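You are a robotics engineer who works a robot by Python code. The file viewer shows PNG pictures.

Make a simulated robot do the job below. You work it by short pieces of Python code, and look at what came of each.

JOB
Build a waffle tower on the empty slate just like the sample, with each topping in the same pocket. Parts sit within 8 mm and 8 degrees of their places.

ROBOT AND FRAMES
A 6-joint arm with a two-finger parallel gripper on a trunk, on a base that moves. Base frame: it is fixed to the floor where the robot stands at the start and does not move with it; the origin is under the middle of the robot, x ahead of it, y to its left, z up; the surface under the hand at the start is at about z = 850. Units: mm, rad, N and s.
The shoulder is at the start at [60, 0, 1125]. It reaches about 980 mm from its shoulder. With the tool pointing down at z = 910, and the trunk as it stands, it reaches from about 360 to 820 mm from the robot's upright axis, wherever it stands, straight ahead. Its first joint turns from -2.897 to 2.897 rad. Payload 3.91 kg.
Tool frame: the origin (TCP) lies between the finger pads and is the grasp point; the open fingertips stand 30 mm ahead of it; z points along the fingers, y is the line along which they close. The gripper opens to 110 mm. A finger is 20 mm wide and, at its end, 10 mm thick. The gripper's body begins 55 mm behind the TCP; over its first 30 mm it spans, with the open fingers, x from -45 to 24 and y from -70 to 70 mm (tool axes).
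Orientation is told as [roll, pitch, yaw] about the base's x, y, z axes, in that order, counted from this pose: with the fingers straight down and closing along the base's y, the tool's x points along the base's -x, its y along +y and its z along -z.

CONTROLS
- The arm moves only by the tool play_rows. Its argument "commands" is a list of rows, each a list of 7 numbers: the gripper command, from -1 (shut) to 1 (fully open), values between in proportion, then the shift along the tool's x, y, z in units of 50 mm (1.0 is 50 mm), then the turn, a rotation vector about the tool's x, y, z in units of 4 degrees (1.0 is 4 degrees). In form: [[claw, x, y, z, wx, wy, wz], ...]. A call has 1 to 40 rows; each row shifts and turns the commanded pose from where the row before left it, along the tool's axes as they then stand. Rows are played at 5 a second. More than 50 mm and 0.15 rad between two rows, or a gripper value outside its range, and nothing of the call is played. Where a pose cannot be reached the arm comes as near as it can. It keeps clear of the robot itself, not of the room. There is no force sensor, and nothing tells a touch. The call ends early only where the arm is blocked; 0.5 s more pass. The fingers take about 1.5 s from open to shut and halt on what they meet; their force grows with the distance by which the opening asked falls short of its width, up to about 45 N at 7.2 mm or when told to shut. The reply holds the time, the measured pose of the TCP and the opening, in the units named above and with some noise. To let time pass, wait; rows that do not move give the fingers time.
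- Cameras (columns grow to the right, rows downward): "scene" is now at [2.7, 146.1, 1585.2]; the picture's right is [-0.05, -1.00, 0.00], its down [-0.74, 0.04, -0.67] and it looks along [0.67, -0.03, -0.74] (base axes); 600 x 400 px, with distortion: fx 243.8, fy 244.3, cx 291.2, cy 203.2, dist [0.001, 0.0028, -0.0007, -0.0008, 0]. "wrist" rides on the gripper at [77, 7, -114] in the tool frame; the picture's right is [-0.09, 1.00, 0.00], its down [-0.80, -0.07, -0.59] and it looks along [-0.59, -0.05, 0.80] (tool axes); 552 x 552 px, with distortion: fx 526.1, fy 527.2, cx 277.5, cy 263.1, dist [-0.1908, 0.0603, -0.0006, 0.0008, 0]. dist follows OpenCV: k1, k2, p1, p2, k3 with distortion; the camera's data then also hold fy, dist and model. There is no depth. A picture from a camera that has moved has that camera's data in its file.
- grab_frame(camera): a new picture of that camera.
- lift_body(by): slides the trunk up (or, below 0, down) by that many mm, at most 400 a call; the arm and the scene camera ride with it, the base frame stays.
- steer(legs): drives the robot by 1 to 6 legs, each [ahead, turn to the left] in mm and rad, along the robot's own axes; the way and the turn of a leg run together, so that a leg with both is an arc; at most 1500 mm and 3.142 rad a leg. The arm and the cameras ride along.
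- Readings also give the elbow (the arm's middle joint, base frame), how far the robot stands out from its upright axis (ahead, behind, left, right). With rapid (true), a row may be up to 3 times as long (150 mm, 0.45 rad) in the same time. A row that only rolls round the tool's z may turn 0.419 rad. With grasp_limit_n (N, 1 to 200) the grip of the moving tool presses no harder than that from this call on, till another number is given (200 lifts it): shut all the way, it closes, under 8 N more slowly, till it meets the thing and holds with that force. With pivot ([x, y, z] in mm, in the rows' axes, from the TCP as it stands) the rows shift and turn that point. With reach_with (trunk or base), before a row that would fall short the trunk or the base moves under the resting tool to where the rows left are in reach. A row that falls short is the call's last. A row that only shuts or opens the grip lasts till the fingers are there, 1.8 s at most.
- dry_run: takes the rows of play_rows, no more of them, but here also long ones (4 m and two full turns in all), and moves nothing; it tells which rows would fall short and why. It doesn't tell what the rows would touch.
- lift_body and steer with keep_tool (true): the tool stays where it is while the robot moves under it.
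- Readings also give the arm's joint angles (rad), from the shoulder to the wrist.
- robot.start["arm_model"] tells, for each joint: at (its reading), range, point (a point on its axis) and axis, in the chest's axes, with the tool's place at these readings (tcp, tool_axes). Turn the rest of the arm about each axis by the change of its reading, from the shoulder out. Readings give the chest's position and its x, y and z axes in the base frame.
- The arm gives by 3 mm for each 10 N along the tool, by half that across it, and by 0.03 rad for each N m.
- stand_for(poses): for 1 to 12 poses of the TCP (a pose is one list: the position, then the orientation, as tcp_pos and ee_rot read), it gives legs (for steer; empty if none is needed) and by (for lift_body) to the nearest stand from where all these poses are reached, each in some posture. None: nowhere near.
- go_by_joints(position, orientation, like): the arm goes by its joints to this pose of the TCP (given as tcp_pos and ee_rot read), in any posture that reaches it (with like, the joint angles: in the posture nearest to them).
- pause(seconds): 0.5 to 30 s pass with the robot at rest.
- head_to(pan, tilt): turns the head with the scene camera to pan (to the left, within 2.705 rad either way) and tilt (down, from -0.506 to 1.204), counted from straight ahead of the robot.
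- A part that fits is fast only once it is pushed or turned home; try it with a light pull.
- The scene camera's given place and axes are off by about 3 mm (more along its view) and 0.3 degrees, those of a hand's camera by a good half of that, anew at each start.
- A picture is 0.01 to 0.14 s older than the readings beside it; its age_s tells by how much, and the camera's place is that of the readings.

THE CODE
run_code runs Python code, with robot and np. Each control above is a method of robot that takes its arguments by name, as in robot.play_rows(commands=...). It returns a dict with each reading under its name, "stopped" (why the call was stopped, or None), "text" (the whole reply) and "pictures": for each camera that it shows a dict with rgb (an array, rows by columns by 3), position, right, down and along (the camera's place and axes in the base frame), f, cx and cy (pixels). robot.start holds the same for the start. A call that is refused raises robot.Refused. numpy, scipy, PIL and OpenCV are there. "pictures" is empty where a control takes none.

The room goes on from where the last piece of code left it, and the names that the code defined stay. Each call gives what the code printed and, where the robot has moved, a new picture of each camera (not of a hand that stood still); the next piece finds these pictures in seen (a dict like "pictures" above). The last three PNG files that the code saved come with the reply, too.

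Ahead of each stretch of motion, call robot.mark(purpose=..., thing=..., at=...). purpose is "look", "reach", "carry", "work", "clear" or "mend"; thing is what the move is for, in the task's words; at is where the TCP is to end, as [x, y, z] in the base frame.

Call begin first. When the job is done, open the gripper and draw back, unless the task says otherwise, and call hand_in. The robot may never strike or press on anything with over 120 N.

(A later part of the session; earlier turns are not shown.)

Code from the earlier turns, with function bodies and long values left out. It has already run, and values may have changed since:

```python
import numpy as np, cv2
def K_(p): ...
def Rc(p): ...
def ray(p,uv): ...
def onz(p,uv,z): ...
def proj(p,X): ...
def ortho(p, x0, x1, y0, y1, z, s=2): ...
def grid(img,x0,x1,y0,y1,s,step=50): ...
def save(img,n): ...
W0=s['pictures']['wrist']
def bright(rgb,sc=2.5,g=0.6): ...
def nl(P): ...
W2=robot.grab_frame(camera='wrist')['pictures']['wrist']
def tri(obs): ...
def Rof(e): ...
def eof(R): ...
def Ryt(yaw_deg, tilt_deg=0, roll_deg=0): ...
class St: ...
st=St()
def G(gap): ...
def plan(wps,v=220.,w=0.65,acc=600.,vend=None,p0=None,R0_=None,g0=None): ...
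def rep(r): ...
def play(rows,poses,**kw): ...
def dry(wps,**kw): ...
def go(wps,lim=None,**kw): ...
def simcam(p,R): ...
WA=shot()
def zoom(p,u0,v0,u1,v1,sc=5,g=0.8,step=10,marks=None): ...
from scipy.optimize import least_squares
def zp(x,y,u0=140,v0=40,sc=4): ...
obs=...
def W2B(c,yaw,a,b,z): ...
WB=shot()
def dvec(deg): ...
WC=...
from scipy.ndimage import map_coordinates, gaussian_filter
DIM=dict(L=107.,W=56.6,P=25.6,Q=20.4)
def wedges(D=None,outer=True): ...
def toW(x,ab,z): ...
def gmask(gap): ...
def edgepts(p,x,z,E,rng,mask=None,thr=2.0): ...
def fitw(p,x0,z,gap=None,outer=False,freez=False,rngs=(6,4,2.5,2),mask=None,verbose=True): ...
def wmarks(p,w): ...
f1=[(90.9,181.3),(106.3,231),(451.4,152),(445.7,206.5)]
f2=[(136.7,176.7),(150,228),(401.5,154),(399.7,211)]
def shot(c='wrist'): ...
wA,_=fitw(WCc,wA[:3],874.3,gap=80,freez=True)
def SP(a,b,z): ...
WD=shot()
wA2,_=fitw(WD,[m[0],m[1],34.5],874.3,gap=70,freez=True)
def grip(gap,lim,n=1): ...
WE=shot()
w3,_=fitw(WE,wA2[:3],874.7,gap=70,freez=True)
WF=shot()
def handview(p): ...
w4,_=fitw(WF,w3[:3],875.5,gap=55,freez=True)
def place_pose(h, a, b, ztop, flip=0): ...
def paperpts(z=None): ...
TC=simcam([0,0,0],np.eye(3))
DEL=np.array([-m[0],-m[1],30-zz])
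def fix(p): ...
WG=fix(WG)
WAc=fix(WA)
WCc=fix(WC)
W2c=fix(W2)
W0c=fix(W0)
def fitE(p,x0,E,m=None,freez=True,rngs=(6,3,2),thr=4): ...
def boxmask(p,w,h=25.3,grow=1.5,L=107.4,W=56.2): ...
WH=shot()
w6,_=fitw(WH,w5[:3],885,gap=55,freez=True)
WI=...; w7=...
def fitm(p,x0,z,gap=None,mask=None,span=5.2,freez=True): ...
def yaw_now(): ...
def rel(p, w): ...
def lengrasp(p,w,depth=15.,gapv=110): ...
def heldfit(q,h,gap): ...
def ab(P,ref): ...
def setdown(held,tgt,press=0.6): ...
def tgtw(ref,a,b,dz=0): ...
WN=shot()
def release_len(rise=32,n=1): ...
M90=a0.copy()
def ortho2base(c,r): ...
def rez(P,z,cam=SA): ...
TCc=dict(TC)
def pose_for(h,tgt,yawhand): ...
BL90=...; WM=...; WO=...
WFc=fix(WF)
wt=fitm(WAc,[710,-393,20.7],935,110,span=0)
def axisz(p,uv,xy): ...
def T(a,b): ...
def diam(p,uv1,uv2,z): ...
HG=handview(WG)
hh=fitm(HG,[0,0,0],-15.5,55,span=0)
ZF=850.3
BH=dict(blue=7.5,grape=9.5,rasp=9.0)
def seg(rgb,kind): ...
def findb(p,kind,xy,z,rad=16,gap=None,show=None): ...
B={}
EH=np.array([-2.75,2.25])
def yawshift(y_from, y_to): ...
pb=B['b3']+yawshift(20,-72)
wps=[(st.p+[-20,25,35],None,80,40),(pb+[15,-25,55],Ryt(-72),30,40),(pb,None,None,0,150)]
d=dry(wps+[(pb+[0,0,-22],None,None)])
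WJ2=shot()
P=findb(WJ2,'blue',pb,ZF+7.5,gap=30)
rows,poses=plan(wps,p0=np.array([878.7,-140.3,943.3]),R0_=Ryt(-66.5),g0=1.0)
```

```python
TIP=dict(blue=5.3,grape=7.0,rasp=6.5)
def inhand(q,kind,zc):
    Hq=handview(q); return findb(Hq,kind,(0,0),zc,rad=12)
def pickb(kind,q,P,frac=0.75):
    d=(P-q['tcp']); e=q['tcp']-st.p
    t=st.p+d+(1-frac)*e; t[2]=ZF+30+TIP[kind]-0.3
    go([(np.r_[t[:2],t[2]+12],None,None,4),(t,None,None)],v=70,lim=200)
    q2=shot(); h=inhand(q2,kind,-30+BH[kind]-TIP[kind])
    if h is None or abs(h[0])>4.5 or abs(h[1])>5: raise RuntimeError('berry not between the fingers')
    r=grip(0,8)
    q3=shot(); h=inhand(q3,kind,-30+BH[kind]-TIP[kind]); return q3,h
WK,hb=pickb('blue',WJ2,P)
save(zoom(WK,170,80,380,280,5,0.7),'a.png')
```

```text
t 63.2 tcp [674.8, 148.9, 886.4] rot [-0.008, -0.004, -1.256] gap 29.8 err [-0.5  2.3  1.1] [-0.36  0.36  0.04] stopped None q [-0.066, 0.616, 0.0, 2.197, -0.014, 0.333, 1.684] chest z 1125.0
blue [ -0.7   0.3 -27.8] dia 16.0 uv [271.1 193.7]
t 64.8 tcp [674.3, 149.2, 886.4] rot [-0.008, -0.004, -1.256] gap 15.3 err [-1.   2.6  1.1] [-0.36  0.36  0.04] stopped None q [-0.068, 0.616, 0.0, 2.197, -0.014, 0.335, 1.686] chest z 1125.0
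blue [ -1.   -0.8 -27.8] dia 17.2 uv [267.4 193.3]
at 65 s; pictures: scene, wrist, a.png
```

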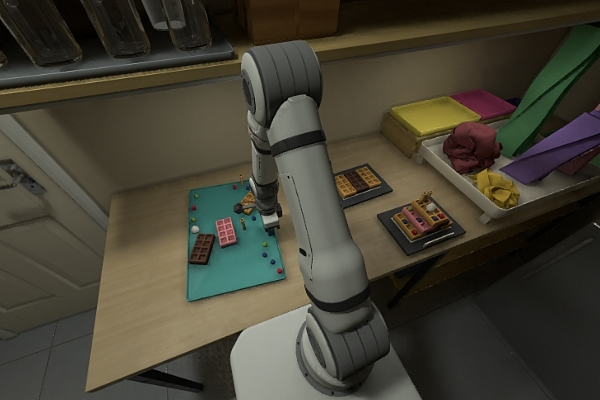

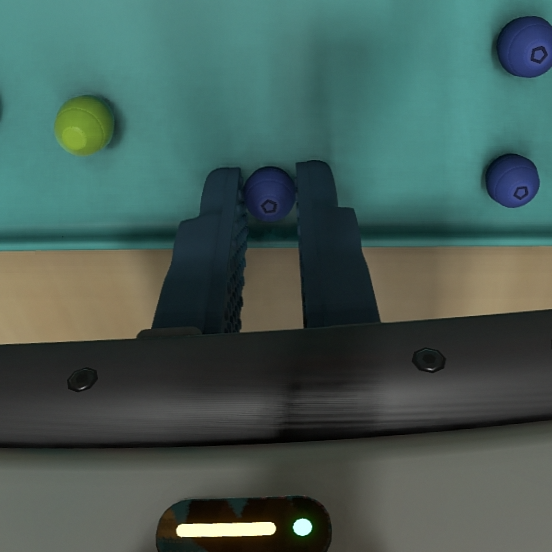

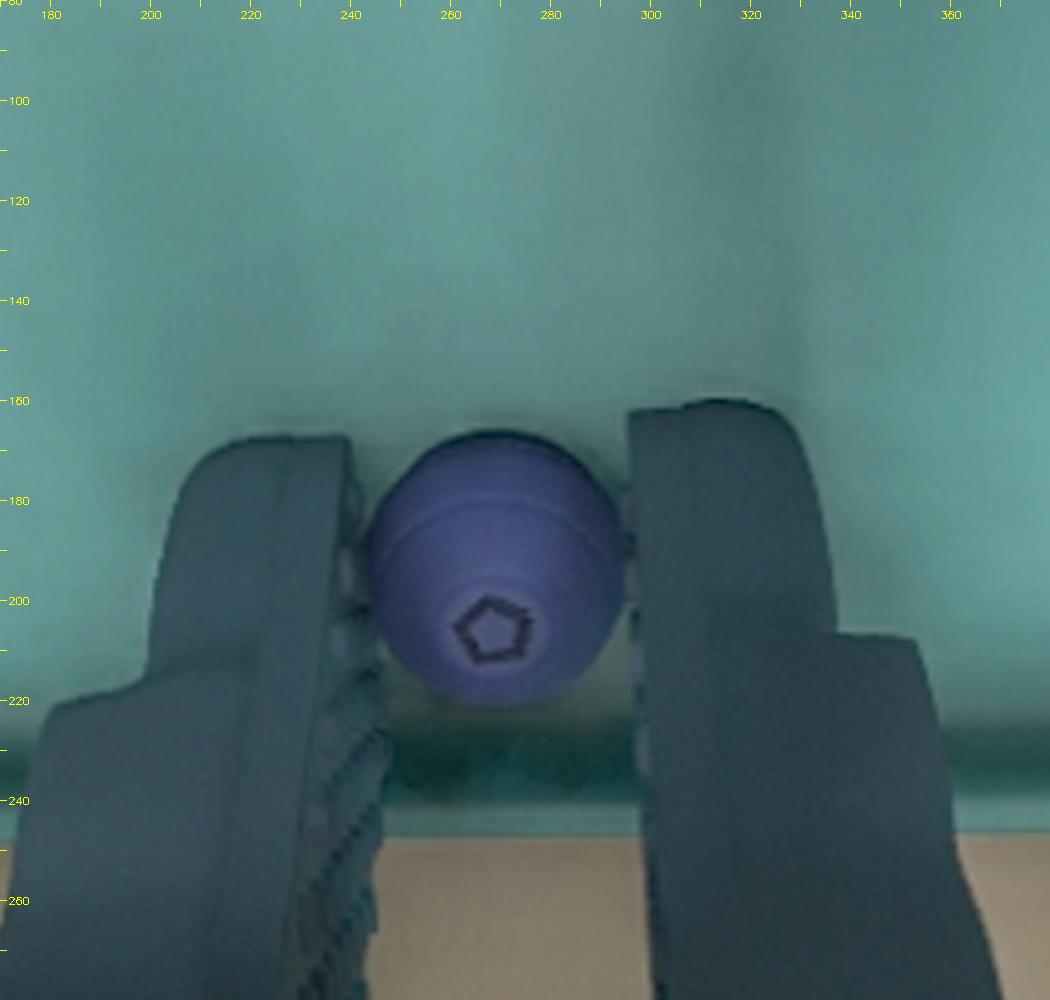

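```python
H=25.0
TW={'M':(0,0,0,0),'BR':(-0.13,-57.86,-0.4,0),'BL':(-0.74,61.5,-0.07,0)}
def wof(F,nm):
    a,b,dy,k=TW[nm]; w=tgtw(F,a,b,k*H); w[2]+=dy; return w
def towerE(p,F,gap,extra=None):
    Es=[]; base=gmask(gap) if extra is None else gmask(gap)*extra
    for nm,(a,b,dy,k) in TW.items():
        m=base.copy()
        for n2,v in TW.items():
            if v[3]>k: m*=boxmask(p,wof(F,n2))
        E=wedges(outer=False); c,s_=np.cos(np.radians(dy)),np.sin(np.radians(dy))
        E2=np.c_[a+E[:,0]*c-E[:,1]*s_,b+E[:,0]*s_+E[:,1]*c,E[:,2],E[:,3],np.full(len(E),k*H)]
        U=proj(p,toW([F[0],F[1],np.radians(F[2])],E2[:,:2],F[3]+k*H)); Pc=(toW([F[0],F[1],np.radians(F[2])],E2[:,:2],F[3]+k*H)-p['position'])@Rc(p)
        ok=[(3<u[0]<548 and 3<u[1]<548 and m[int(u[1]),int(u[0])]>0 and np.hypot(c_[0],c_[1])/c_[2]<0.9) for u,c_ in zip(U,Pc)]
        Es.append(E2[np.array(ok)])
    return np.vstack(Es)
def fitT1(p,F,E,rngs):
    x=np.array([F[0],F[1],np.radians(F[2]),F[3]])
    for rg in rngs:
        k,uv,N=edgepts(p,x,x[3]+E[:,4],E,rg)
        f=lambda y:((proj(p,toW(y,E[k,:2],y[3]+E[k,4]))-uv)*N).sum(1)
        x=least_squares(f,x,loss='cauchy',f_scale=0.6).x
    res=f(x); return np.array([x[0],x[1],np.degrees(x[2]),x[3]]),(abs(res)<0.7).sum(),len(E)
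def fitT(p,F,gap,extra=None,span=4.5,save_to=None):
    E=towerE(p,F,gap,extra); best=None
    for da in((0,-span,span) if span else(0,)):
        for db in((0,-span,span) if span else(0,)):
            try: o=fitT1(p,tgtw(F,da,db),E,(8,5,3,2))
            except Exception: continue
            if best is None or o[1]>best[1]: best=o
    E=towerE(p,best[0],gap,extra); best=fitT1(p,best[0],E,(2,2)); F2=best[0]
    print('tower',F2.round(2),'inl',best[1],'of',best[2])
    if save_to: save(zoom(p,0,0,552,350,2.2,0.6,marks=proj(p,toW([F2[0],F2[1],np.radians(F2[2])],E[:,:2],F2[3]+E[:,4]))),save_to)
    if best[1]<0.5*best[2] or best[1]<25: raise RuntimeError('poor tower fit')
    return F2
def pocket(F,nm,row,side):
    w=tgtw(wof(F,nm),(row-2.5)*25.6,side*12.8); return np.array([w[0],w[1],w[3]])
def Fat(yaw):
    F=M90.copy(); F[2]=23.3; F[3]=885.0; F[:2]=np.array([901.5,-193.6])+yawshift(-66.7,yaw)[:2]; return F
def heldpt(q,h): return q['tcp']+q['Rt']@Ryt(0).T@np.array(h)
def carry_to(p,R,zc,lift=None,v=230):
    p=np.array(p,float); d=p-st.p; d[2]=0; u=d/np.linalg.norm(d)
    return [(np.r_[st.p[:2],zc],None,None,50),(np.r_[p[:2]-60*u[:2],zc+0],R,None,60),(np.r_[p[:2],max(p[2]+25,zc-25)],None,None,25,130),(p,None,None,0,90)]
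hb=np.array([-0.8,-0.3,-27.5]); yw=-66.7; F=Fat(yw); tp=pocket(F,'BL',3,1)
pp=tp-hb[0]*dvec(yw)-hb[1]*dvec(yw+90); pp[2]=tp[2]+30+6+4
robot.mark(purpose="carry",thing="blueberry to the bottom left waffle, third pocket",at=(pp-[0,0,9]).tolist())
go(carry_to(pp,Ryt(yw),965))
WL=shot(); F=fitT(WL,F,16,save_to='a.png'); hb2=inhand(WL,'blue',hb[2])
print('pocket - berry',(pocket(F,'BL',3,1)-heldpt(WL,hb)).round(2),'err',(WL['tcp']-st.p).round(1))
```

```text
t 67.8 tcp [882.8, -119.5, 926.6] rot [-0.01, -0.001, -1.168] gap 15.3 err [-1.   1.7  1.6] [-0.28  0.5  -0.22] stopped None q [0.517, 0.812, 0.0, 1.571, -0.009, 0.764, 1.004] chest z 1125.0
tower [ 901.36 -195.44   23.45  884.83] inl 40 of 42
blue [ -1.3  -0.8 -27.5] dia 16.4 uv [267.1 193. ]
pocket - berry [  2.05  -3.64 -12.12] err [-2.2  1.9 -0.5]
at 68 s; pictures: scene, wrist, a.png
```

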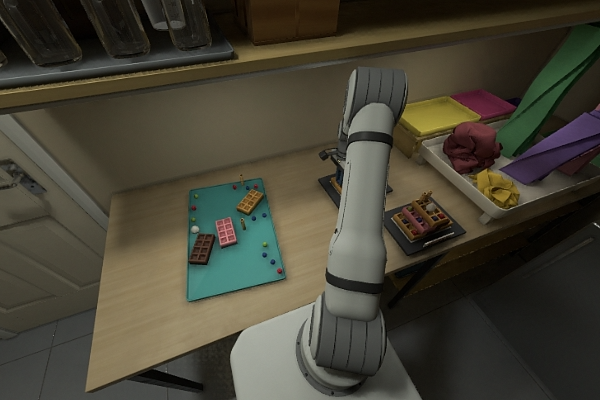

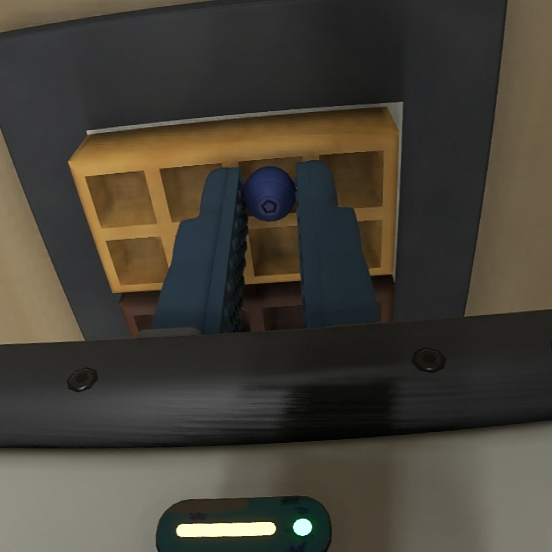

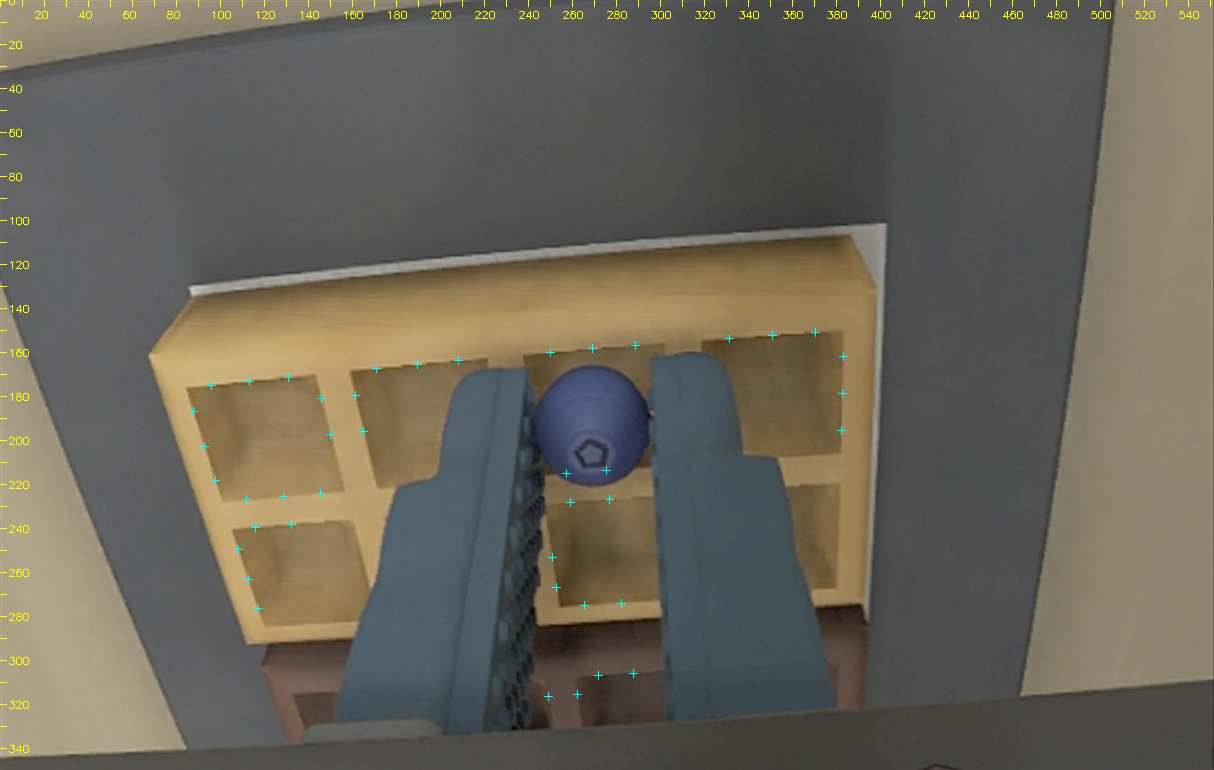

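```python
def gmask(gap):
    m=np.ones((552,552),np.uint8)
    cv2.fillPoly(m,[np.array([(0,338),(552,303),(552,552),(0,552)])],0)
    for sg in(-1,1):
        for (t,z0,z1) in((9.6,0,30.5),(15.5,-60,4.5)):
            pts=[[x,sg*(gap/2+y),z] for x in(-11,11) for y in(-1,t) for z in(z0,z1)]
            cv2.fillConvexPoly(m,cv2.convexHull(proj(TCc,pts).astype(np.int32)),0)
    return m
def ballmask(p,c,r=9.5):
    m=np.ones((552,552),np.uint8); u=proj(p,[c])[0]; cv2.circle(m,(int(u[0]),int(u[1])),int(r*530/np.linalg.norm(c-p['position'])),0,-1); return m
def putb(q,F,spec,h,tipz=0.8,tol=1.2,gap=16,open_to=23):
    def off(q,F):
        tp=pocket(F,*spec); d=tp-heldpt(q,h); d[2]=tp[2]+tipz+30-q['tcp'][2]; return d
    d=off(q,F); print('d',d.round(2))
    if np.linalg.norm(d[:2])>9: raise RuntimeError('large correction')
    go([(st.p+[d[0],d[1],0.3*d[2]],None,None,2),(st.p+d,None,None)],v=35)
    for it in range(3):
        q=shot(); F=fitT(q,F,gap,extra=ballmask(q,heldpt(q,h)),span=0); d=off(q,F); print('left',d.round(2))
        if np.linalg.norm(d[:2])<tol and d[2]>-1.2: break
        if it==2 or np.linalg.norm(d)>5: raise RuntimeError('not settled')
        go([(st.p+0.8*d,None,None)],v=20)
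    robot.mark(purpose="clear",thing="topping",at=(st.p+[0,0,30]).tolist())
    grip(open_to,8)
    return F
F=putb(WL,F,('BL',3,1),hb)
WM=shot()
go([(st.p+[0,0,30],None,None)],v=100)
WN=shot(); F=fitT(WN,F,23,span=0); P=findb(WN,'blue',pocket(F,'BL',3,1),F[3]-3); print((P-pocket(F,'BL',3,1)).round(1))
save(np.hstack([zoom(WM,190,100,350,260,4,0.7),zoom(WN,190,60,350,220,4,0.7)]),'a.png')
```

```text
d [ 2.05 -3.64 -8.82]
t 68.4 tcp [884.1, -124.6, 921.0] rot [-0.005, -0.003, -1.164] gap 15.2 err [-1.7  0.3  4.8] [-0.27  0.2   0.01] stopped None q [0.522, 0.824, 0.0, 1.56, -0.007, 0.759, 0.995] chest z 1124.0
tower [ 900.78 -196.69   23.46  886.59] inl 51 of 51
left [ 0.29 -0.21 -5.35]
Traceback (most recent call last):
  File "code42", line 26, in <module>
    F=putb(WL,F,('BL',3,1),hb)
  File "code42", line 21, in putb
    if it==2 or np.linalg.norm(d)>5: raise RuntimeError('not settled')
                                     ^^^^^^^^^^^^^^^^^^^^^^^^^^^^^^^^^
RuntimeError: not settled
at 68 s; pictures: scene, wrist
```

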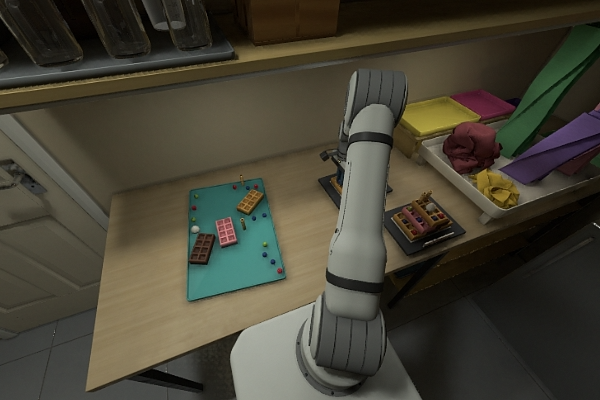

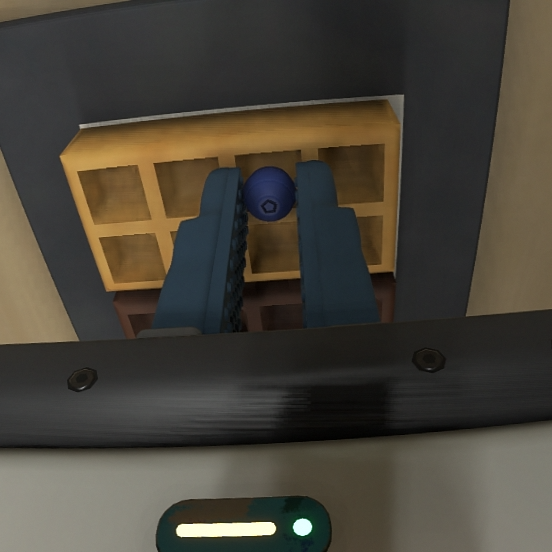

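```python
q=shot(); F2=fitT(q,F,16,extra=ballmask(q,heldpt(q,hb)),span=0); print(q['tcp'].round(1),st.p.round(1),(pocket(F2,'BL',3,1)-heldpt(q,hb)).round(2))
print(st.r['text'])
save(np.hstack([zoom(WL,190,100,350,260,4,0.7),zoom(q,190,100,350,260,4,0.7)]),'a.png')
```

```text
tower [ 900.78 -196.69   23.47  886.59] inl 51 of 51
[ 882.6 -124.   922.7] [ 885.8 -124.9  916.2] [ 0.29 -0.21 -8.65]
t: 68.4
tcp_pos: [884.1, -124.6, 921.0]
ee_rot: [-0.005, -0.003, -1.164]
finger_gap: 15.2
joint angles: [0.522, 0.824, 0.0, 1.56, -0.007, 0.759, 0.995]
elbow: [608.2, -73.6, 1367.1]
joints allow a turn about the tool's z of: [1.92, -4.014]
trunk travel left (down, up): [-550.0, 60.0]
robot x, y, heading: [241.3, -40.1, 0.349]
stands out: [639.0, 260.0, 263.0, 355.0]
chest position: [236.6, -39.6, 1124.0]
chest axes: [[0.9402, 0.3405, 0.001], [-0.3405, 0.9402, -0.0005], [-0.0011, 0.0001, 1.0]]
head pan, tilt: [-0.351, 0.869]
at 68 s; pictures: a.png
```

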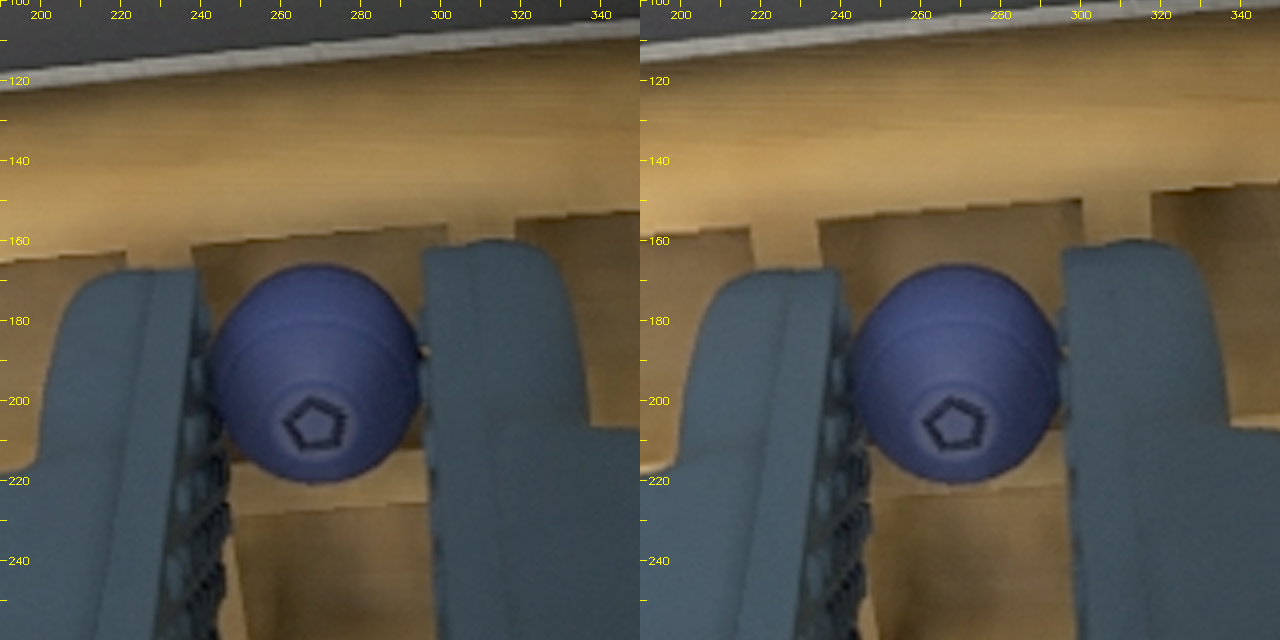

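```python
f3=[(239.5,167),(295.5,162)]
save(zoom(q,225,150,310,200,12,0.6,marks=f3),'a.png')
for z in (28,29,30,31,32):
    a=onz(TC,f1,z); b=onz(TC,f2,z); c=onz(TC,f3,z)
    print(z,'gap excess',round(a[2,1]-a[0,1]-109.9,2),round(b[2,1]-b[0,1]-79.8,2),round(c[1,1]-c[0,1]-15.2,2),'centre',np.vstack([a,b]).mean(0).round(2))
DEL0=DEL.copy(); DEL=np.zeros(3)
for Pp in (25.6,25.0):
    DIM.update(P=Pp,Q=20.4*Pp/25.6)
    print('P',Pp)
    for nm,p,w,g in (('W2 pink',W2,[670,301.5,20,877],110),('W2 G3',W2,[809.5,230.4,-28.2,877],110),('WC',WC,wA,80),('WD',WD,wA2,70),('WE',WE,w3,70),('WF',WF,w4,55),('WH',WH,w6,55),('WI',WI,w7,95),('WO',WO,BL90,110),('WM',WM,None,0)):
        if w is None: continue
        pf=fix(p); o=pf['position']; w=np.array(w,float); s_=Pp/25.6; c=o+(np.array([w[0],w[1],w[3]+2.5])-o)*s_
        print(nm,'h',round(o[2]-c[2]),end=' '); fitm(pf,[c[0],c[1],w[2]],c[2],g,span=0)
```

```text
28 gap excess 0.36 0.36 1.57 centre [-0.81 -1.44 28.  ]
29 gap excess 1.14 0.92 1.68 centre [-1.35 -1.5  29.  ]
30 gap excess 1.91 1.48 1.8 centre [-1.9  -1.56 30.  ]
31 gap excess 2.69 2.05 1.92 centre [-2.45 -1.63 31.  ]
32 gap excess 3.46 2.61 2.04 centre [-2.99 -1.69 32.  ]
P 25.6
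W2 pink h 331 fitm [672.54 303.85  19.99 872.03] inl 41 of 41 med 0.08
W2 G3 h 331 fitm [813.44 230.99 -28.18 873.78] inl 71 of 71 med 0.05
WC h 188 fitm [551.33 220.46  34.49 876.43] inl 96 of 96 med 0.08
WD h 147 fitm [581.56 211.66  33.99 877.21] inl 69 of 71 med 0.08
WE h 154 fitm [579.99 212.5   34.01 878.27] inl 95 of 96 med 0.07
WF h 128 fitm [579.59 213.21  34.06 878.05] inl 78 of 81 med 0.12
WH h 128 fitm [ 905.93 -191.31   23.25  888.82] inl 77 of 81 med 0.12
WI h 184 fitm [ 906.35 -191.52   23.22  887.51] inl 94 of 96 med 0.05
WO h 169 fitm [ 876.28 -139.17   23.39  887.32] inl 96 of 96 med 0.08
P 25.0
W2 pink h 323 fitm [669.68 298.79  19.99 879.96] inl 41 of 41 med 0.08
W2 G3 h 323 fitm [807.27 227.64 -28.18 881.67] inl 71 of 71 med 0.05
WC h 184 fitm [549.32 219.44  34.49 880.85] inl 96 of 96 med 0.08
WD h 144 fitm [579.16 210.95  33.99 880.68] inl 69 of 71 med 0.08
WE h 150 fitm [578.4  211.66  34.01 881.88] inl 95 of 96 med 0.07
WF h 125 fitm [577.96 212.37  34.06 881.05] inl 78 of 81 med 0.12
WH h 125 fitm [ 904.18 -191.82   23.25  891.82] inl 77 of 81 med 0.12
WI h 180 fitm [ 904.34 -192.11   23.22  891.82] inl 94 of 96 med 0.05
WO h 165 fitm [ 875.77 -137.41   23.39  891.29] inl 96 of 96 med 0.08
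at 68 s; pictures: a.png
```

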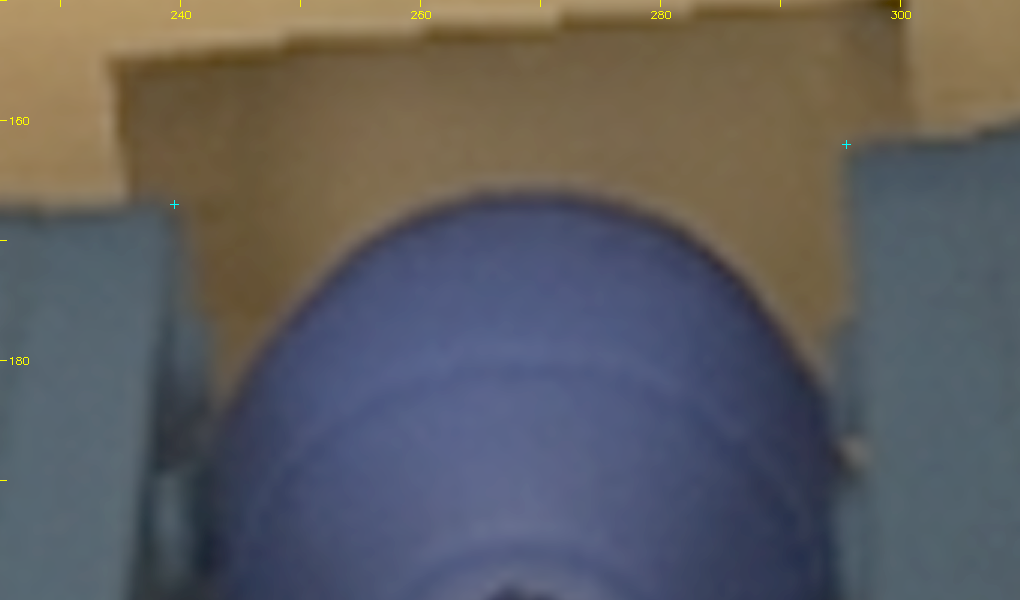

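```python
DEL=np.array([1.8,1.55,0.2]); TCc=dict(TC); TCc['position']=TC['position']+DEL
S_=25/25.6
DIM.update(P=25.,Q=19.95,L=105.,W=55.)
def boxmask(p,w,h=25.,grow=1.5,L=105.,W=55.):
    m=np.ones((552,552),np.uint8); ab_=np.array([(a*(L/2+grow),b*(W/2+grow)) for a in(-1,1) for b in(-1,1)]); x=[w[0],w[1],np.radians(w[2])]
    cv2.fillConvexPoly(m,cv2.convexHull(proj(p,np.vstack([toW(x,ab_,w[3]),toW(x,ab_,w[3]-h)])).astype(np.int32)),0); return m
def pocket(F,nm,row,side):
    w=tgtw(wof(F,nm),(row-2.5)*25.,side*12.5); return np.array([w[0],w[1],w[3]])
TW={'M':(0,0,0,0),'BR':(-0.13,-56.5,-0.4,0),'BL':(-0.72,60.06,-0.07,0)}
ZT=880.8; ZF=855.9; H=25.0; SPC=56.5
q=fix(q); F=fitT(q,np.array([899,-192,23.4,891.5]),16,extra=ballmask(q,heldpt(q,hb)))
print('tips over rim',(q['tcp'][2]-30-F[3]).round(2))
Hq=handview(q)
for z in (-22,-23,-24,-25): print(z,onz(Hq,[(269,193.3)],z).round(2),'dia',round(diam(Hq,(243,193.3),(295,193.3),z),2))
hb=onz(Hq,[(269,193.3)],-23.3)[0]; print('pocket - berry',(pocket(F,'BL',3,1)-heldpt(q,hb)).round(2))
# the sample and the paper again, at the new scale
WAc,WBc,WCc,WFc,W2c,W0c=[fix(p) for p in (WA,WB,WC,WF,W2,W0)]; WIc=fix(WI)
wt=fitm(WAc,[708,-393,20.7],941,110)
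PL,PW=113.6*0.98,178.6*0.98
EP=np.array([(s_*PL/2,t*PW,1,0,0) for s_ in(-1,1) for t in np.linspace(-.48,.48,30)]+[(t*PL,s_*PW/2,0,1,0) for s_ in(-1,1) for t in np.linspace(-.48,.48,20)])
pB=fitE(WBc,[902,-191,23.3,866],EP,gmask(110)); m1=fitm(WIc,[903,-191,23.2],891.5,95); pI=fitE(WIc,pB,EP,gmask(95)*boxmask(WIc,m1)); print((m1-pI).round(2))
for k,b in((1,1.5),(1,-1.5),(2,1),(2,-1),(3,.5),(3,-.5)):
    uvs=[o[3] for o in obs if o[2]==k and o[1]==b]; print(k,b,ab(onz(WAc,uvs,wt[3]-2.3-(3-k)*H),wt).round(1).tolist())
print('sample paper front corners',ab(onz(WAc,[zp(33,71),zp(1176,59)],wt[3]-3*H),wt).round(1).tolist())
```

```text
tower [ 899.47 -191.99   23.47  892.36] inl 52 of 52
tips over rim 0.38
-22 [[ -4.12   0.09 -22.  ]] dia 15.29
-23 [[ -3.57   0.03 -23.  ]] dia 15.4
-24 [[ -3.03  -0.04 -24.  ]] dia 15.51
-25 [[ -2.48  -0.11 -25.  ]] dia 15.62
pocket - berry [ 0.16  0.24 -7.07]
fitm [ 705.75 -394.44   20.72  943.32] inl 78 of 85 med 0.16
fitE [ 902.48 -191.31] 23.31 z 867.15 n 100 inl 100
fitm [ 902.09 -191.39   23.22  891.59] inl 94 of 96 med 0.07
fitE [ 902.63 -190.84] 23.16 z 867.17 n 57 inl 57
[-0.54 -0.55  0.06 24.42]
1 1.5 [[-53.1, 83.7], [51.3, 83.8]]
1 -1.5 [[-52.7, -84.4], [51.8, -84.9]]
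2 1 [[-52.9, 55.7], [52.0, 56.0]]
2 -1 [[-52.4, -55.7], [51.7, -56.0]]
3 0.5 [[-52.6, 27.5], [52.8, 27.7]]
3 -0.5 [[-52.6, -27.5], [52.7, -27.5]]
sample paper front corners [[-56.7, -87.7], [-56.7, 86.7]]
at 68 s; pictures: none, as the robot has not moved
```

```python
def settle(F,spec,h,tipz=1.0,tol=1.2,gap=16,r=9.5):
    for it in range(3):
        q=shot(); F=fitT(q,F,gap,extra=ballmask(q,heldpt(q,h),r),span=0)
        tp=pocket(F,*spec); d=tp-heldpt(q,h); d[2]=tp[2]+tipz+30-q['tcp'][2]; print('left',d.round(2))
        if np.linalg.norm(d[:2])<tol and d[2]>-1.3: return F
        if it==2 or np.linalg.norm(d)>5: raise RuntimeError('not settled')
        go([(st.p+0.8*d,None,None)],v=20)
robot.mark(purpose="mend",thing="blueberry: ease the fingertips off the waffle",at=(st.p+[-1.2,0.3,6.3]).tolist())
go([(st.p+[-1.2,0.3,6.3],None,None)],v=30)
F=settle(F,('BL',3,1),hb)
robot.mark(purpose="clear",thing="blueberry",at=(st.p+[0,0,30]).tolist())
grip(22,8)
WM=shot()
go([(st.p+[0,0,30],None,None)],v=100)
WN=shot(); F=fitT(WN,F,22,span=0); P=findb(WN,'blue',pocket(F,'BL',3,1),F[3]-3); print((P-pocket(F,'BL',3,1)).round(1))
save(np.hstack([zoom(WM,190,100,350,260,4,0.7),zoom(WN,190,60,350,220,4,0.7)]),'a.png')
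```

```text
t 69.1 tcp [884.1, -123.2, 922.9] rot [-0.007, -0.001, -1.166] gap 14.9 err [-0.5  1.4  0.4] [-0.21  0.35 -0.11] stopped None q [0.522, 0.819, 0.0, 1.566, -0.007, 0.761, 0.997] chest z 1125.1
tower [ 900.53 -191.31   23.61  891.76] inl 51 of 53
left [0.44 0.3  0.13]
t 69.7 tcp [883.9, -123.2, 923.8] rot [-0.007, -0.001, -1.166] gap 22.3 err [-0.7  1.4  1.3] [-0.21  0.35 -0.11] stopped None q [0.522, 0.817, 0.0, 1.566, -0.009, 0.763, 0.998] chest z 1125.2
t 70.9 tcp [883.9, -124.2, 951.6] rot [-0.007, -0.003, -1.166] gap 22.3 err [-0.7  0.4 -0.9] [-0.32  0.3  -0.11] stopped None q [0.524, 0.771, 0.0, 1.56, -0.009, 0.813, 0.995] chest z 1125.2
tower [ 900.27 -191.22   23.57  892.54] inl 92 of 94
blue [ 881.1 -120.6  889.5] dia 15.9 uv [269.7 136.7]
[-1.  -0.6 -3. ]
at 71 s; pictures: scene, wrist, a.png
```

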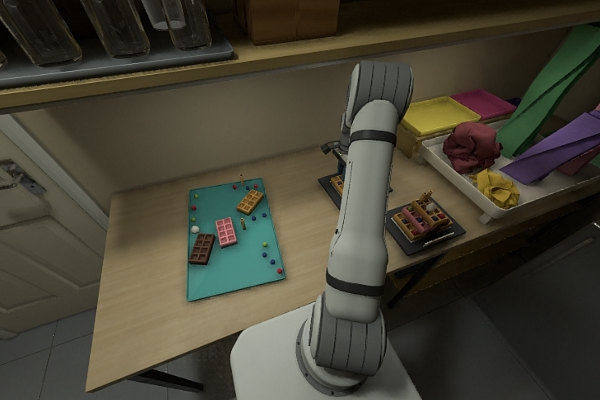

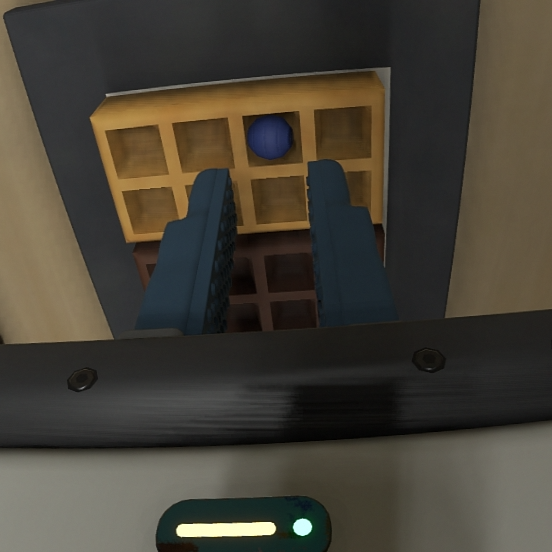

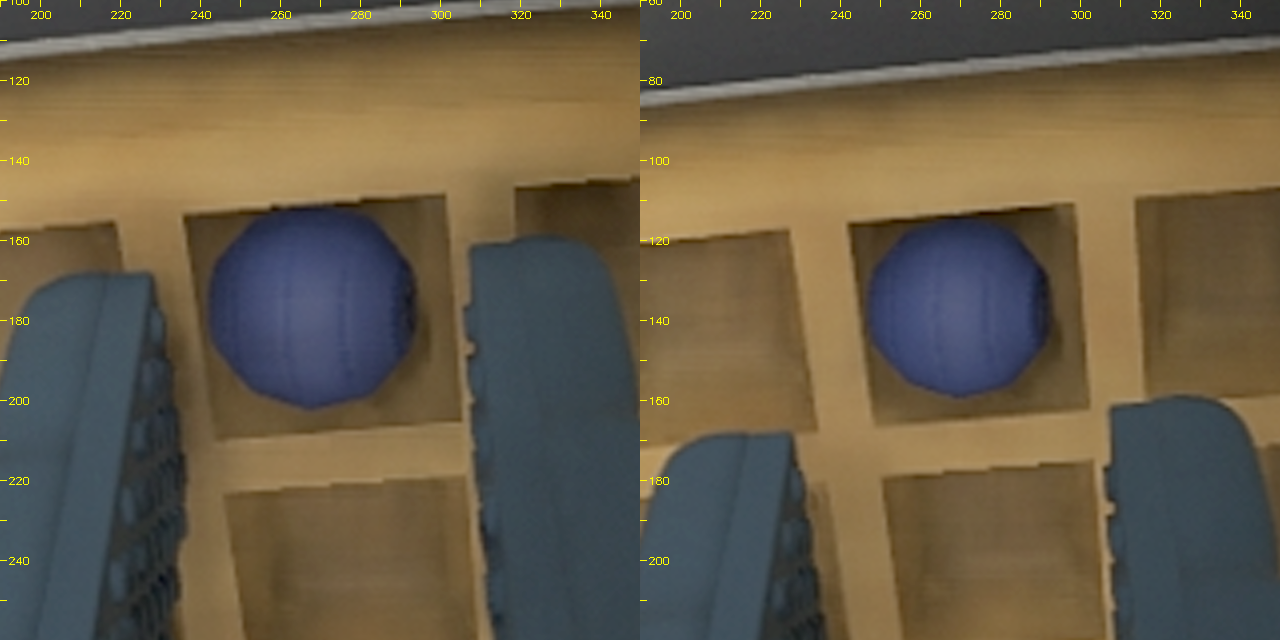

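```python
FB=F.copy()
for nm,uv,a,b,k in [('blue calyx',(320.7,123.7),-37.5,12.5,0),('blue ctr',(319.7,119.5),-37.5,12.5,0),('blue calyx',(368,153),-12.5,40.8,1),('blue ctr',(366.6,148.3),-12.5,40.8,1),('blue calyx',(404.7,176.3),12.5,69,2),('blue ctr',(403,172),12.5,69,2),
  ('grape top',zp(893,780),37.5,40.8,1),('grape ctr',zp(886,755),37.5,40.8,1),('grape top',zp(142,409),-12.5,-69,2),('grape ctr',zp(148,390),-12.5,-69,2),('rasp ctr',zp(517,326),-37.5,-12.5,0),('rasp ctr',zp(178,686),37.5,-69,2),('rasp ctr',zp(308,271),-37.5,-40.8,1),
  ('stick top',zp(524,1041),37.5,-12.5,0),('cream tip',zp(626,698),0,0,0),('cream widest',zp(620,620),0,0,0)]:
    z,e,t=axisz(WAc,uv,T(a,b)); print(nm,round(z-(wt[3]-24.5*k),1),'miss',round(e,1))
WKc=fix(WK); Hk=handview(WK); P=onz(Hk,[(269,193.3)],-23)[0]; print('calyx over centre',axisz(Hk,(268.5,206.3),P[:2])[0]+23)
for nm,c,top,zc in (('blue',(106.5,126.5),(100,136.7),ZF+7.7),('grape',(71.5,227.5),(62.5,243.5),ZF+9.5)):
    P=onz(WFc,[c],zc)[0]; print(nm,P.round(1),'top above centre',round(axisz(WFc,top,P[:2])[0]-zc,1))
P=onz(W2c,[(421.5,169.5)],ZF)[0]; print('stick',P.round(1),axisz(W2c,(439.5,206.3),P[:2])[0]-ZF)
WMc=WM; Fm=fitT(WM,F,22,span=0)
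print('lying berry by two views',tri([(WM,(268,176.7)),(WN,(269.7,136.7))]),Fm[3],F[3])
for z in (-2,-3,-4): print(z,(onz(WM,[(268,176.7)],Fm[3]+z)-pocket(Fm,'BL',3,1)).round(1),(onz(WN,[(269.7,136.7)],F[3]+z)-pocket(F,'BL',3,1)).round(1),round(diam(WM,(268,151.3),(268,202),Fm[3]+z),1),round(diam(WM,(242,177),(294,177),Fm[3]+z),1))
save(zoom(WM,225,135,315,220,12,0.6),'a.png')
```

```text
blue calyx 4.7 miss 0.0
blue ctr -2.1 miss 0.1
blue calyx 2.9 miss 0.0
blue ctr -4.2 miss 0.3
blue calyx 1.5 miss 0.2
blue ctr -5.0 miss 0.5
grape top 6.1 miss 0.3
grape ctr -1.6 miss 0.2
grape top 5.9 miss 0.3
grape ctr -1.8 miss 0.9
rasp ctr 0.4 miss 0.1
rasp ctr -1.8 miss 1.3
rasp ctr -1.2 miss 0.2
stick top 45.2 miss 0.1
cream tip 27.4 miss 0.3
cream widest 5.5 miss 0.1
calyx over centre 7.609572023303741
blue [579.9 161.2 863.6] top above centre 7.3
grape [617.5 162.1 865.4] top above centre 9.2
stick [689.6 239.4 855.9] 54.32492209454813
tower [ 900.56 -190.4    23.57  891.96] inl 57 of 58
lying berry by two views (array([ 882.39828075, -124.55224505,  879.73844158]), [0.2, 0.2]) 891.9632996542019 892.5417735942083
-2 [[-1.1 -0.2 -2. ]] [[-1.1 -0.2 -2. ]] 15.8 16.3
-3 [[-1.  -0.7 -3. ]] [[-1.  -0.6 -3. ]] 15.9 16.4
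-4 [[-0.8 -1.2 -4. ]] [[-0.9 -1.  -4. ]] 16.0 16.5
at 71 s; pictures: a.png
```

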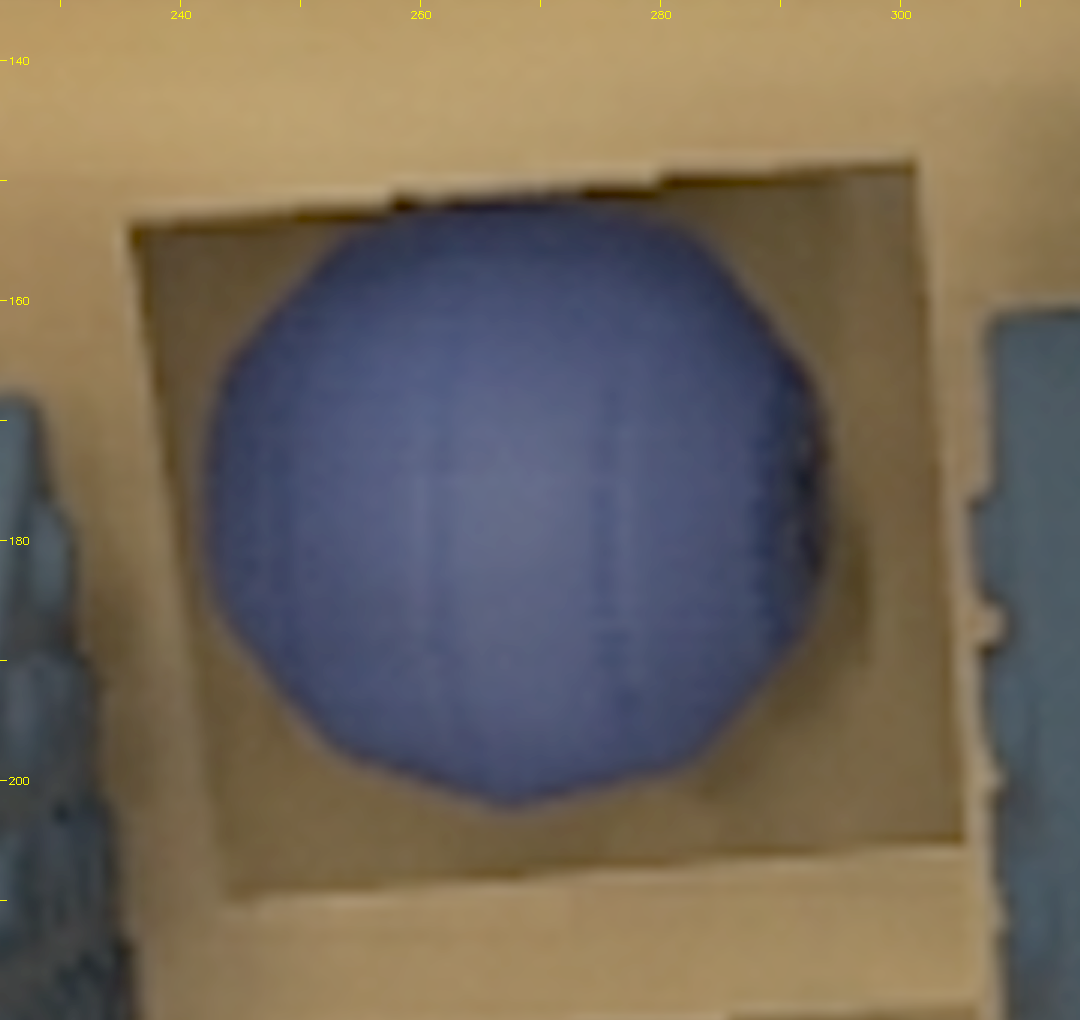

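```python
BH=dict(blue=7.8,grape=9.0,rasp=8.8); TIP=dict(blue=6.3,grape=7.3,rasp=7.0)
B={}
for nm,uv in dict(b3=(314,125),b4=(314.5,214),b5=(367,210)).items(): B[nm]=findb(W2c,'blue',onz(W2c,[uv],863)[0],ZF+7.8)
B['b1']=findb(WCc,'blue',(557,132),ZF+7.8); B['b2']=findb(WFc,'blue',(583,160),ZF+7.8); B['g1']=findb(WFc,'grape',(621,161),ZF+9); B['r1']=findb(W0c,'rasp',(527,110),ZF+9)
offs=np.array([rez(ortho2base(*c),B[nm][2])-B[nm] for nm,c in dict(b3=(718,631),b5=(601,524),g1=(694,738),b4=(675,495),b2=(698,815)).items()]); print(offs.round(1))
for nm,(c,r_) in dict(r2=(586,200),r3=(417,211),r4=(145,423),g2=(170,533),g3=(133,308),b6=(521,220),cream=(203,617),s2=(480,185),s1=(543,612)).items():
    B[nm]=rez(ortho2base(c,r_),ZF+(9 if nm[0] in'rgc' else 7.8 if nm[0]=='b' else 2))-offs.mean(0); print(nm,B[nm].round(1))
EH=np.array([0.6,1.1])
def Fat(yaw):
    F=FB.copy(); F[2]=23.45; F[3]=892.0; F[:2]=np.array([900.3,-191.3])+yawshift(-66.7,yaw)[:2]; return F
def hover(nm,kind,yaw,thing,zc=975,gap=30,R=None,hz=26):
    pb=B[nm]+yawshift(20,yaw); pb[2]=ZF+30+hz; R=Ryt(yaw) if R is None else R
    d=pb-st.p; d[2]=0; u=d/np.linalg.norm(d); zc=max(zc,st.p[2]+10)
    wps=[(np.r_[st.p[:2]+25*u[:2],zc],None,gap,40),(np.r_[pb[:2]-55*u[:2],zc],R,None,55),(np.r_[pb[:2],pb[2]+32],None,None,25,130),(pb,None,None,0,90)]
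    dd=dry(wps+[(pb+[0,0,-20],None,None)])
    if 'every row' not in dd['text']: raise RuntimeError('out of reach')
    robot.mark(purpose="reach",thing=thing,at=(pb+[0,0,TIP.get(kind,5)-hz]).tolist())
    go(wps,lim=200); q=shot(); P=findb(q,kind,pb,ZF+BH[kind],gap=gap,rad=25) if kind in BH else None
    return q,P
def pickb(kind,q,P,frac=0.75,lim=6):
    d=(P-q['tcp']); e=q['tcp']-st.p
    t=st.p+d+(1-frac)*e; t[2]=ZF+30+TIP[kind]-0.8
    go([(np.r_[t[:2],t[2]+12],None,None,4),(t,None,None)],v=70)
    q2=shot(); h=inhand(q2,kind,-30+BH[kind]-TIP[kind]); print('tips over floor',round(q2['tcp'][2]-30-ZF,1))
    if h is None or abs(h[0])>4.5 or abs(h[1])>4: raise RuntimeError('berry not between the fingers')
    r=grip(0,lim)
    if not 12<r['finger_gap']<19: raise RuntimeError('gap')
    q3=shot(); h3=inhand(q3,kind,-30+BH[kind]-TIP[kind])
    h=np.array([h[0] if h3 is None or abs(h3[0]-h[0])<0.8 else h3[0],0,h[2]]); return q3,h
WJ,P=hover('r4','rasp',-74,"raspberry for the bottom left waffle")
```

```text
blue [675.2 149.4 863.7] dia 15.3 uv [314.3 125. ]
blue [744.4 171.3 863.7] dia 15.5 uv [314.6 214.1]
blue [730.5 209.  863.7] dia 15.3 uv [366.7 210.4]
blue [554.7 133.1 863.7] dia 15.8 uv [68.3 77.6]
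blue [579.9 161.2 863.7] dia 15.8 uv [106.8 126.5]
grape [617.7 162.  864.9] dia 16.4 uv [ 71.6 227.2]
rasp [523.5 109.  864.9] dia 15.5 uv [424.2 180.4]
[[-0.4  3.2  0. ]
 [-1.1  3.4  0. ]
 [ 1.7  2.7  0. ]
 [-0.2  3.3  0. ]
 [ 0.9  1.6  0. ]]
r2 [893.6 217.  864.9]
r3 [888.  303.2 864.9]
r4 [779.9 441.9 864.9]
g2 [723.8 429.1 864.9]
g3 [838.5 448.  864.9]
b6 [884.6 250.4 863.7]
cream [680.9 412.3 864.9]
s2 [908.2 273.  857.9]
s1 [688.3 240.5 857.9]
19 every row is in reach
t 74.9 tcp [779.8, 443.6, 911.9] rot [-0.007, -0.004, -1.294] gap 30.2 err [1.  0.2 0. ] [-0.33  0.32 -0.14] stopped None q [-0.414, 0.99, 0.0, 1.239, -0.003, 0.918, 2.056] chest z 1125.3
rasp [778.2 444.1 864.7] dia 16.4 uv [269.7 166.3]
at 75 s; pictures: scene, wrist
```

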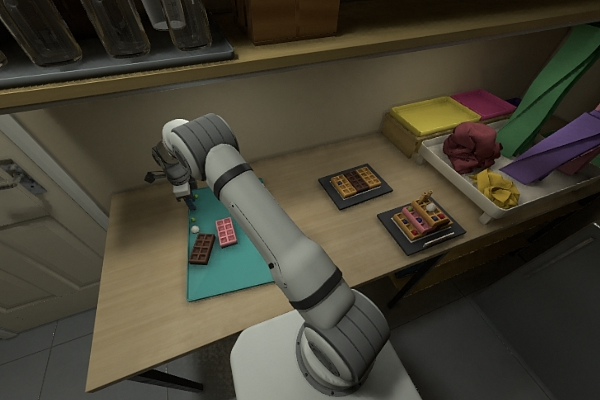

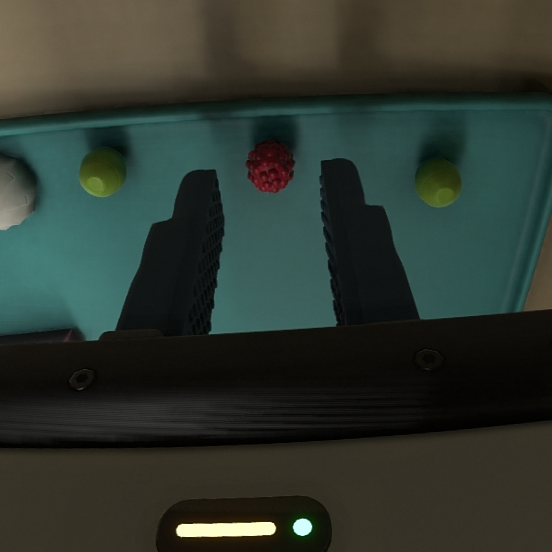

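```python
print('grapes',findb(WJ,'grape',B['g2'],ZF+9),findb(WJ,'grape',B['g3'],ZF+9))
B['g2']=findb(WJ,'grape',B['g2'],ZF+9)+yawshift(-74,20)
WK,hb=pickb('rasp',WJ,P)
def bring(kind,h,spec,yw,thing,zc=972,R=None,above=11,gap=16,r=9.5):
    F=Fat(yw); tp=pocket(F,*spec); R=Ryt(yw) if R is None else R
    pp=tp-(R@Ryt(0).T@np.array(h)); pp[2]=tp[2]+30+above
    zc=max(zc,pp[2]+35)
    robot.mark(purpose="carry",thing=thing,at=(pp-[0,0,above-1]).tolist())
    go(carry_to(pp,R,zc))
    q=shot(); F=fitT(q,F,gap,extra=ballmask(q,heldpt(q,h),r),save_to='a.png')
    print('pocket - held',(pocket(F,*spec)-heldpt(q,h)).round(2),'err',(q['tcp']-st.p).round(1)); return q,F
WL,F=bring('rasp',hb,('BL',1,1),-66.7,"raspberry to the bottom left waffle, first pocket")
inhand(WL,'rasp',hb[2])
save(np.hstack([zoom(WK,190,110,350,270,4,0.6),zoom(WL,190,110,350,270,4,0.7)]),'b.png')
```

```text
grape [721.8 432.2 864.9] dia 16.6 uv [102.8 171.2]
grape [836.2 450.2 864.9] dia 16.5 uv [438.  181.4]
grapes [721.82512054 432.15043231 864.9       ] [836.22807125 450.1776478  864.9       ]
grape [721.8 432.2 864.9] dia 16.6 uv [102.8 171.2]
t 76.0 tcp [780.6, 443.4, 891.7] rot [-0.005, -0.004, -1.294] gap 30.2 err [ 2.5 -0.6 -0.4] [-0.3   0.21 -0.14] stopped None q [-0.415, 1.021, 0.0, 1.234, -0.003, 0.892, 2.058] chest z 1125.3
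rasp [  1.3  -0.1 -28.2] dia 16.7 uv [270.3 198.8]
tips over floor 5.7
t 77.4 tcp [779.5, 443.7, 890.7] rot [-0.007, -0.004, -1.294] gap 16.3 err [ 1.4 -0.3 -1.4] [-0.33  0.32 -0.14] stopped None q [-0.414, 1.021, 0.0, 1.236, -0.003, 0.89, 2.058] chest z 1125.3
rasp [  1.6  -0.3 -28.2] dia 16.8 uv [269.8 200. ]
t 81.5 tcp [836.4, -138.0, 933.0] rot [-0.006, -0.001, -1.165] gap 16.3 err [0.5 0.7 0. ] [-0.19  0.29 -0.05] stopped None q [0.564, 0.719, 0.0, 1.733, -0.009, 0.695, 0.956] chest z 1125.3
tower [ 899.58 -190.9    23.66  891.41] inl 80 of 83
pocket - held [  0.13  -0.66 -14.79] err [-0.8  0.9  1.4]
rasp [  1.5  -0.3 -28.2] dia 16.8 uv [269.7 199.7]
at 82 s; pictures: scene, wrist, a.png, b.png
```

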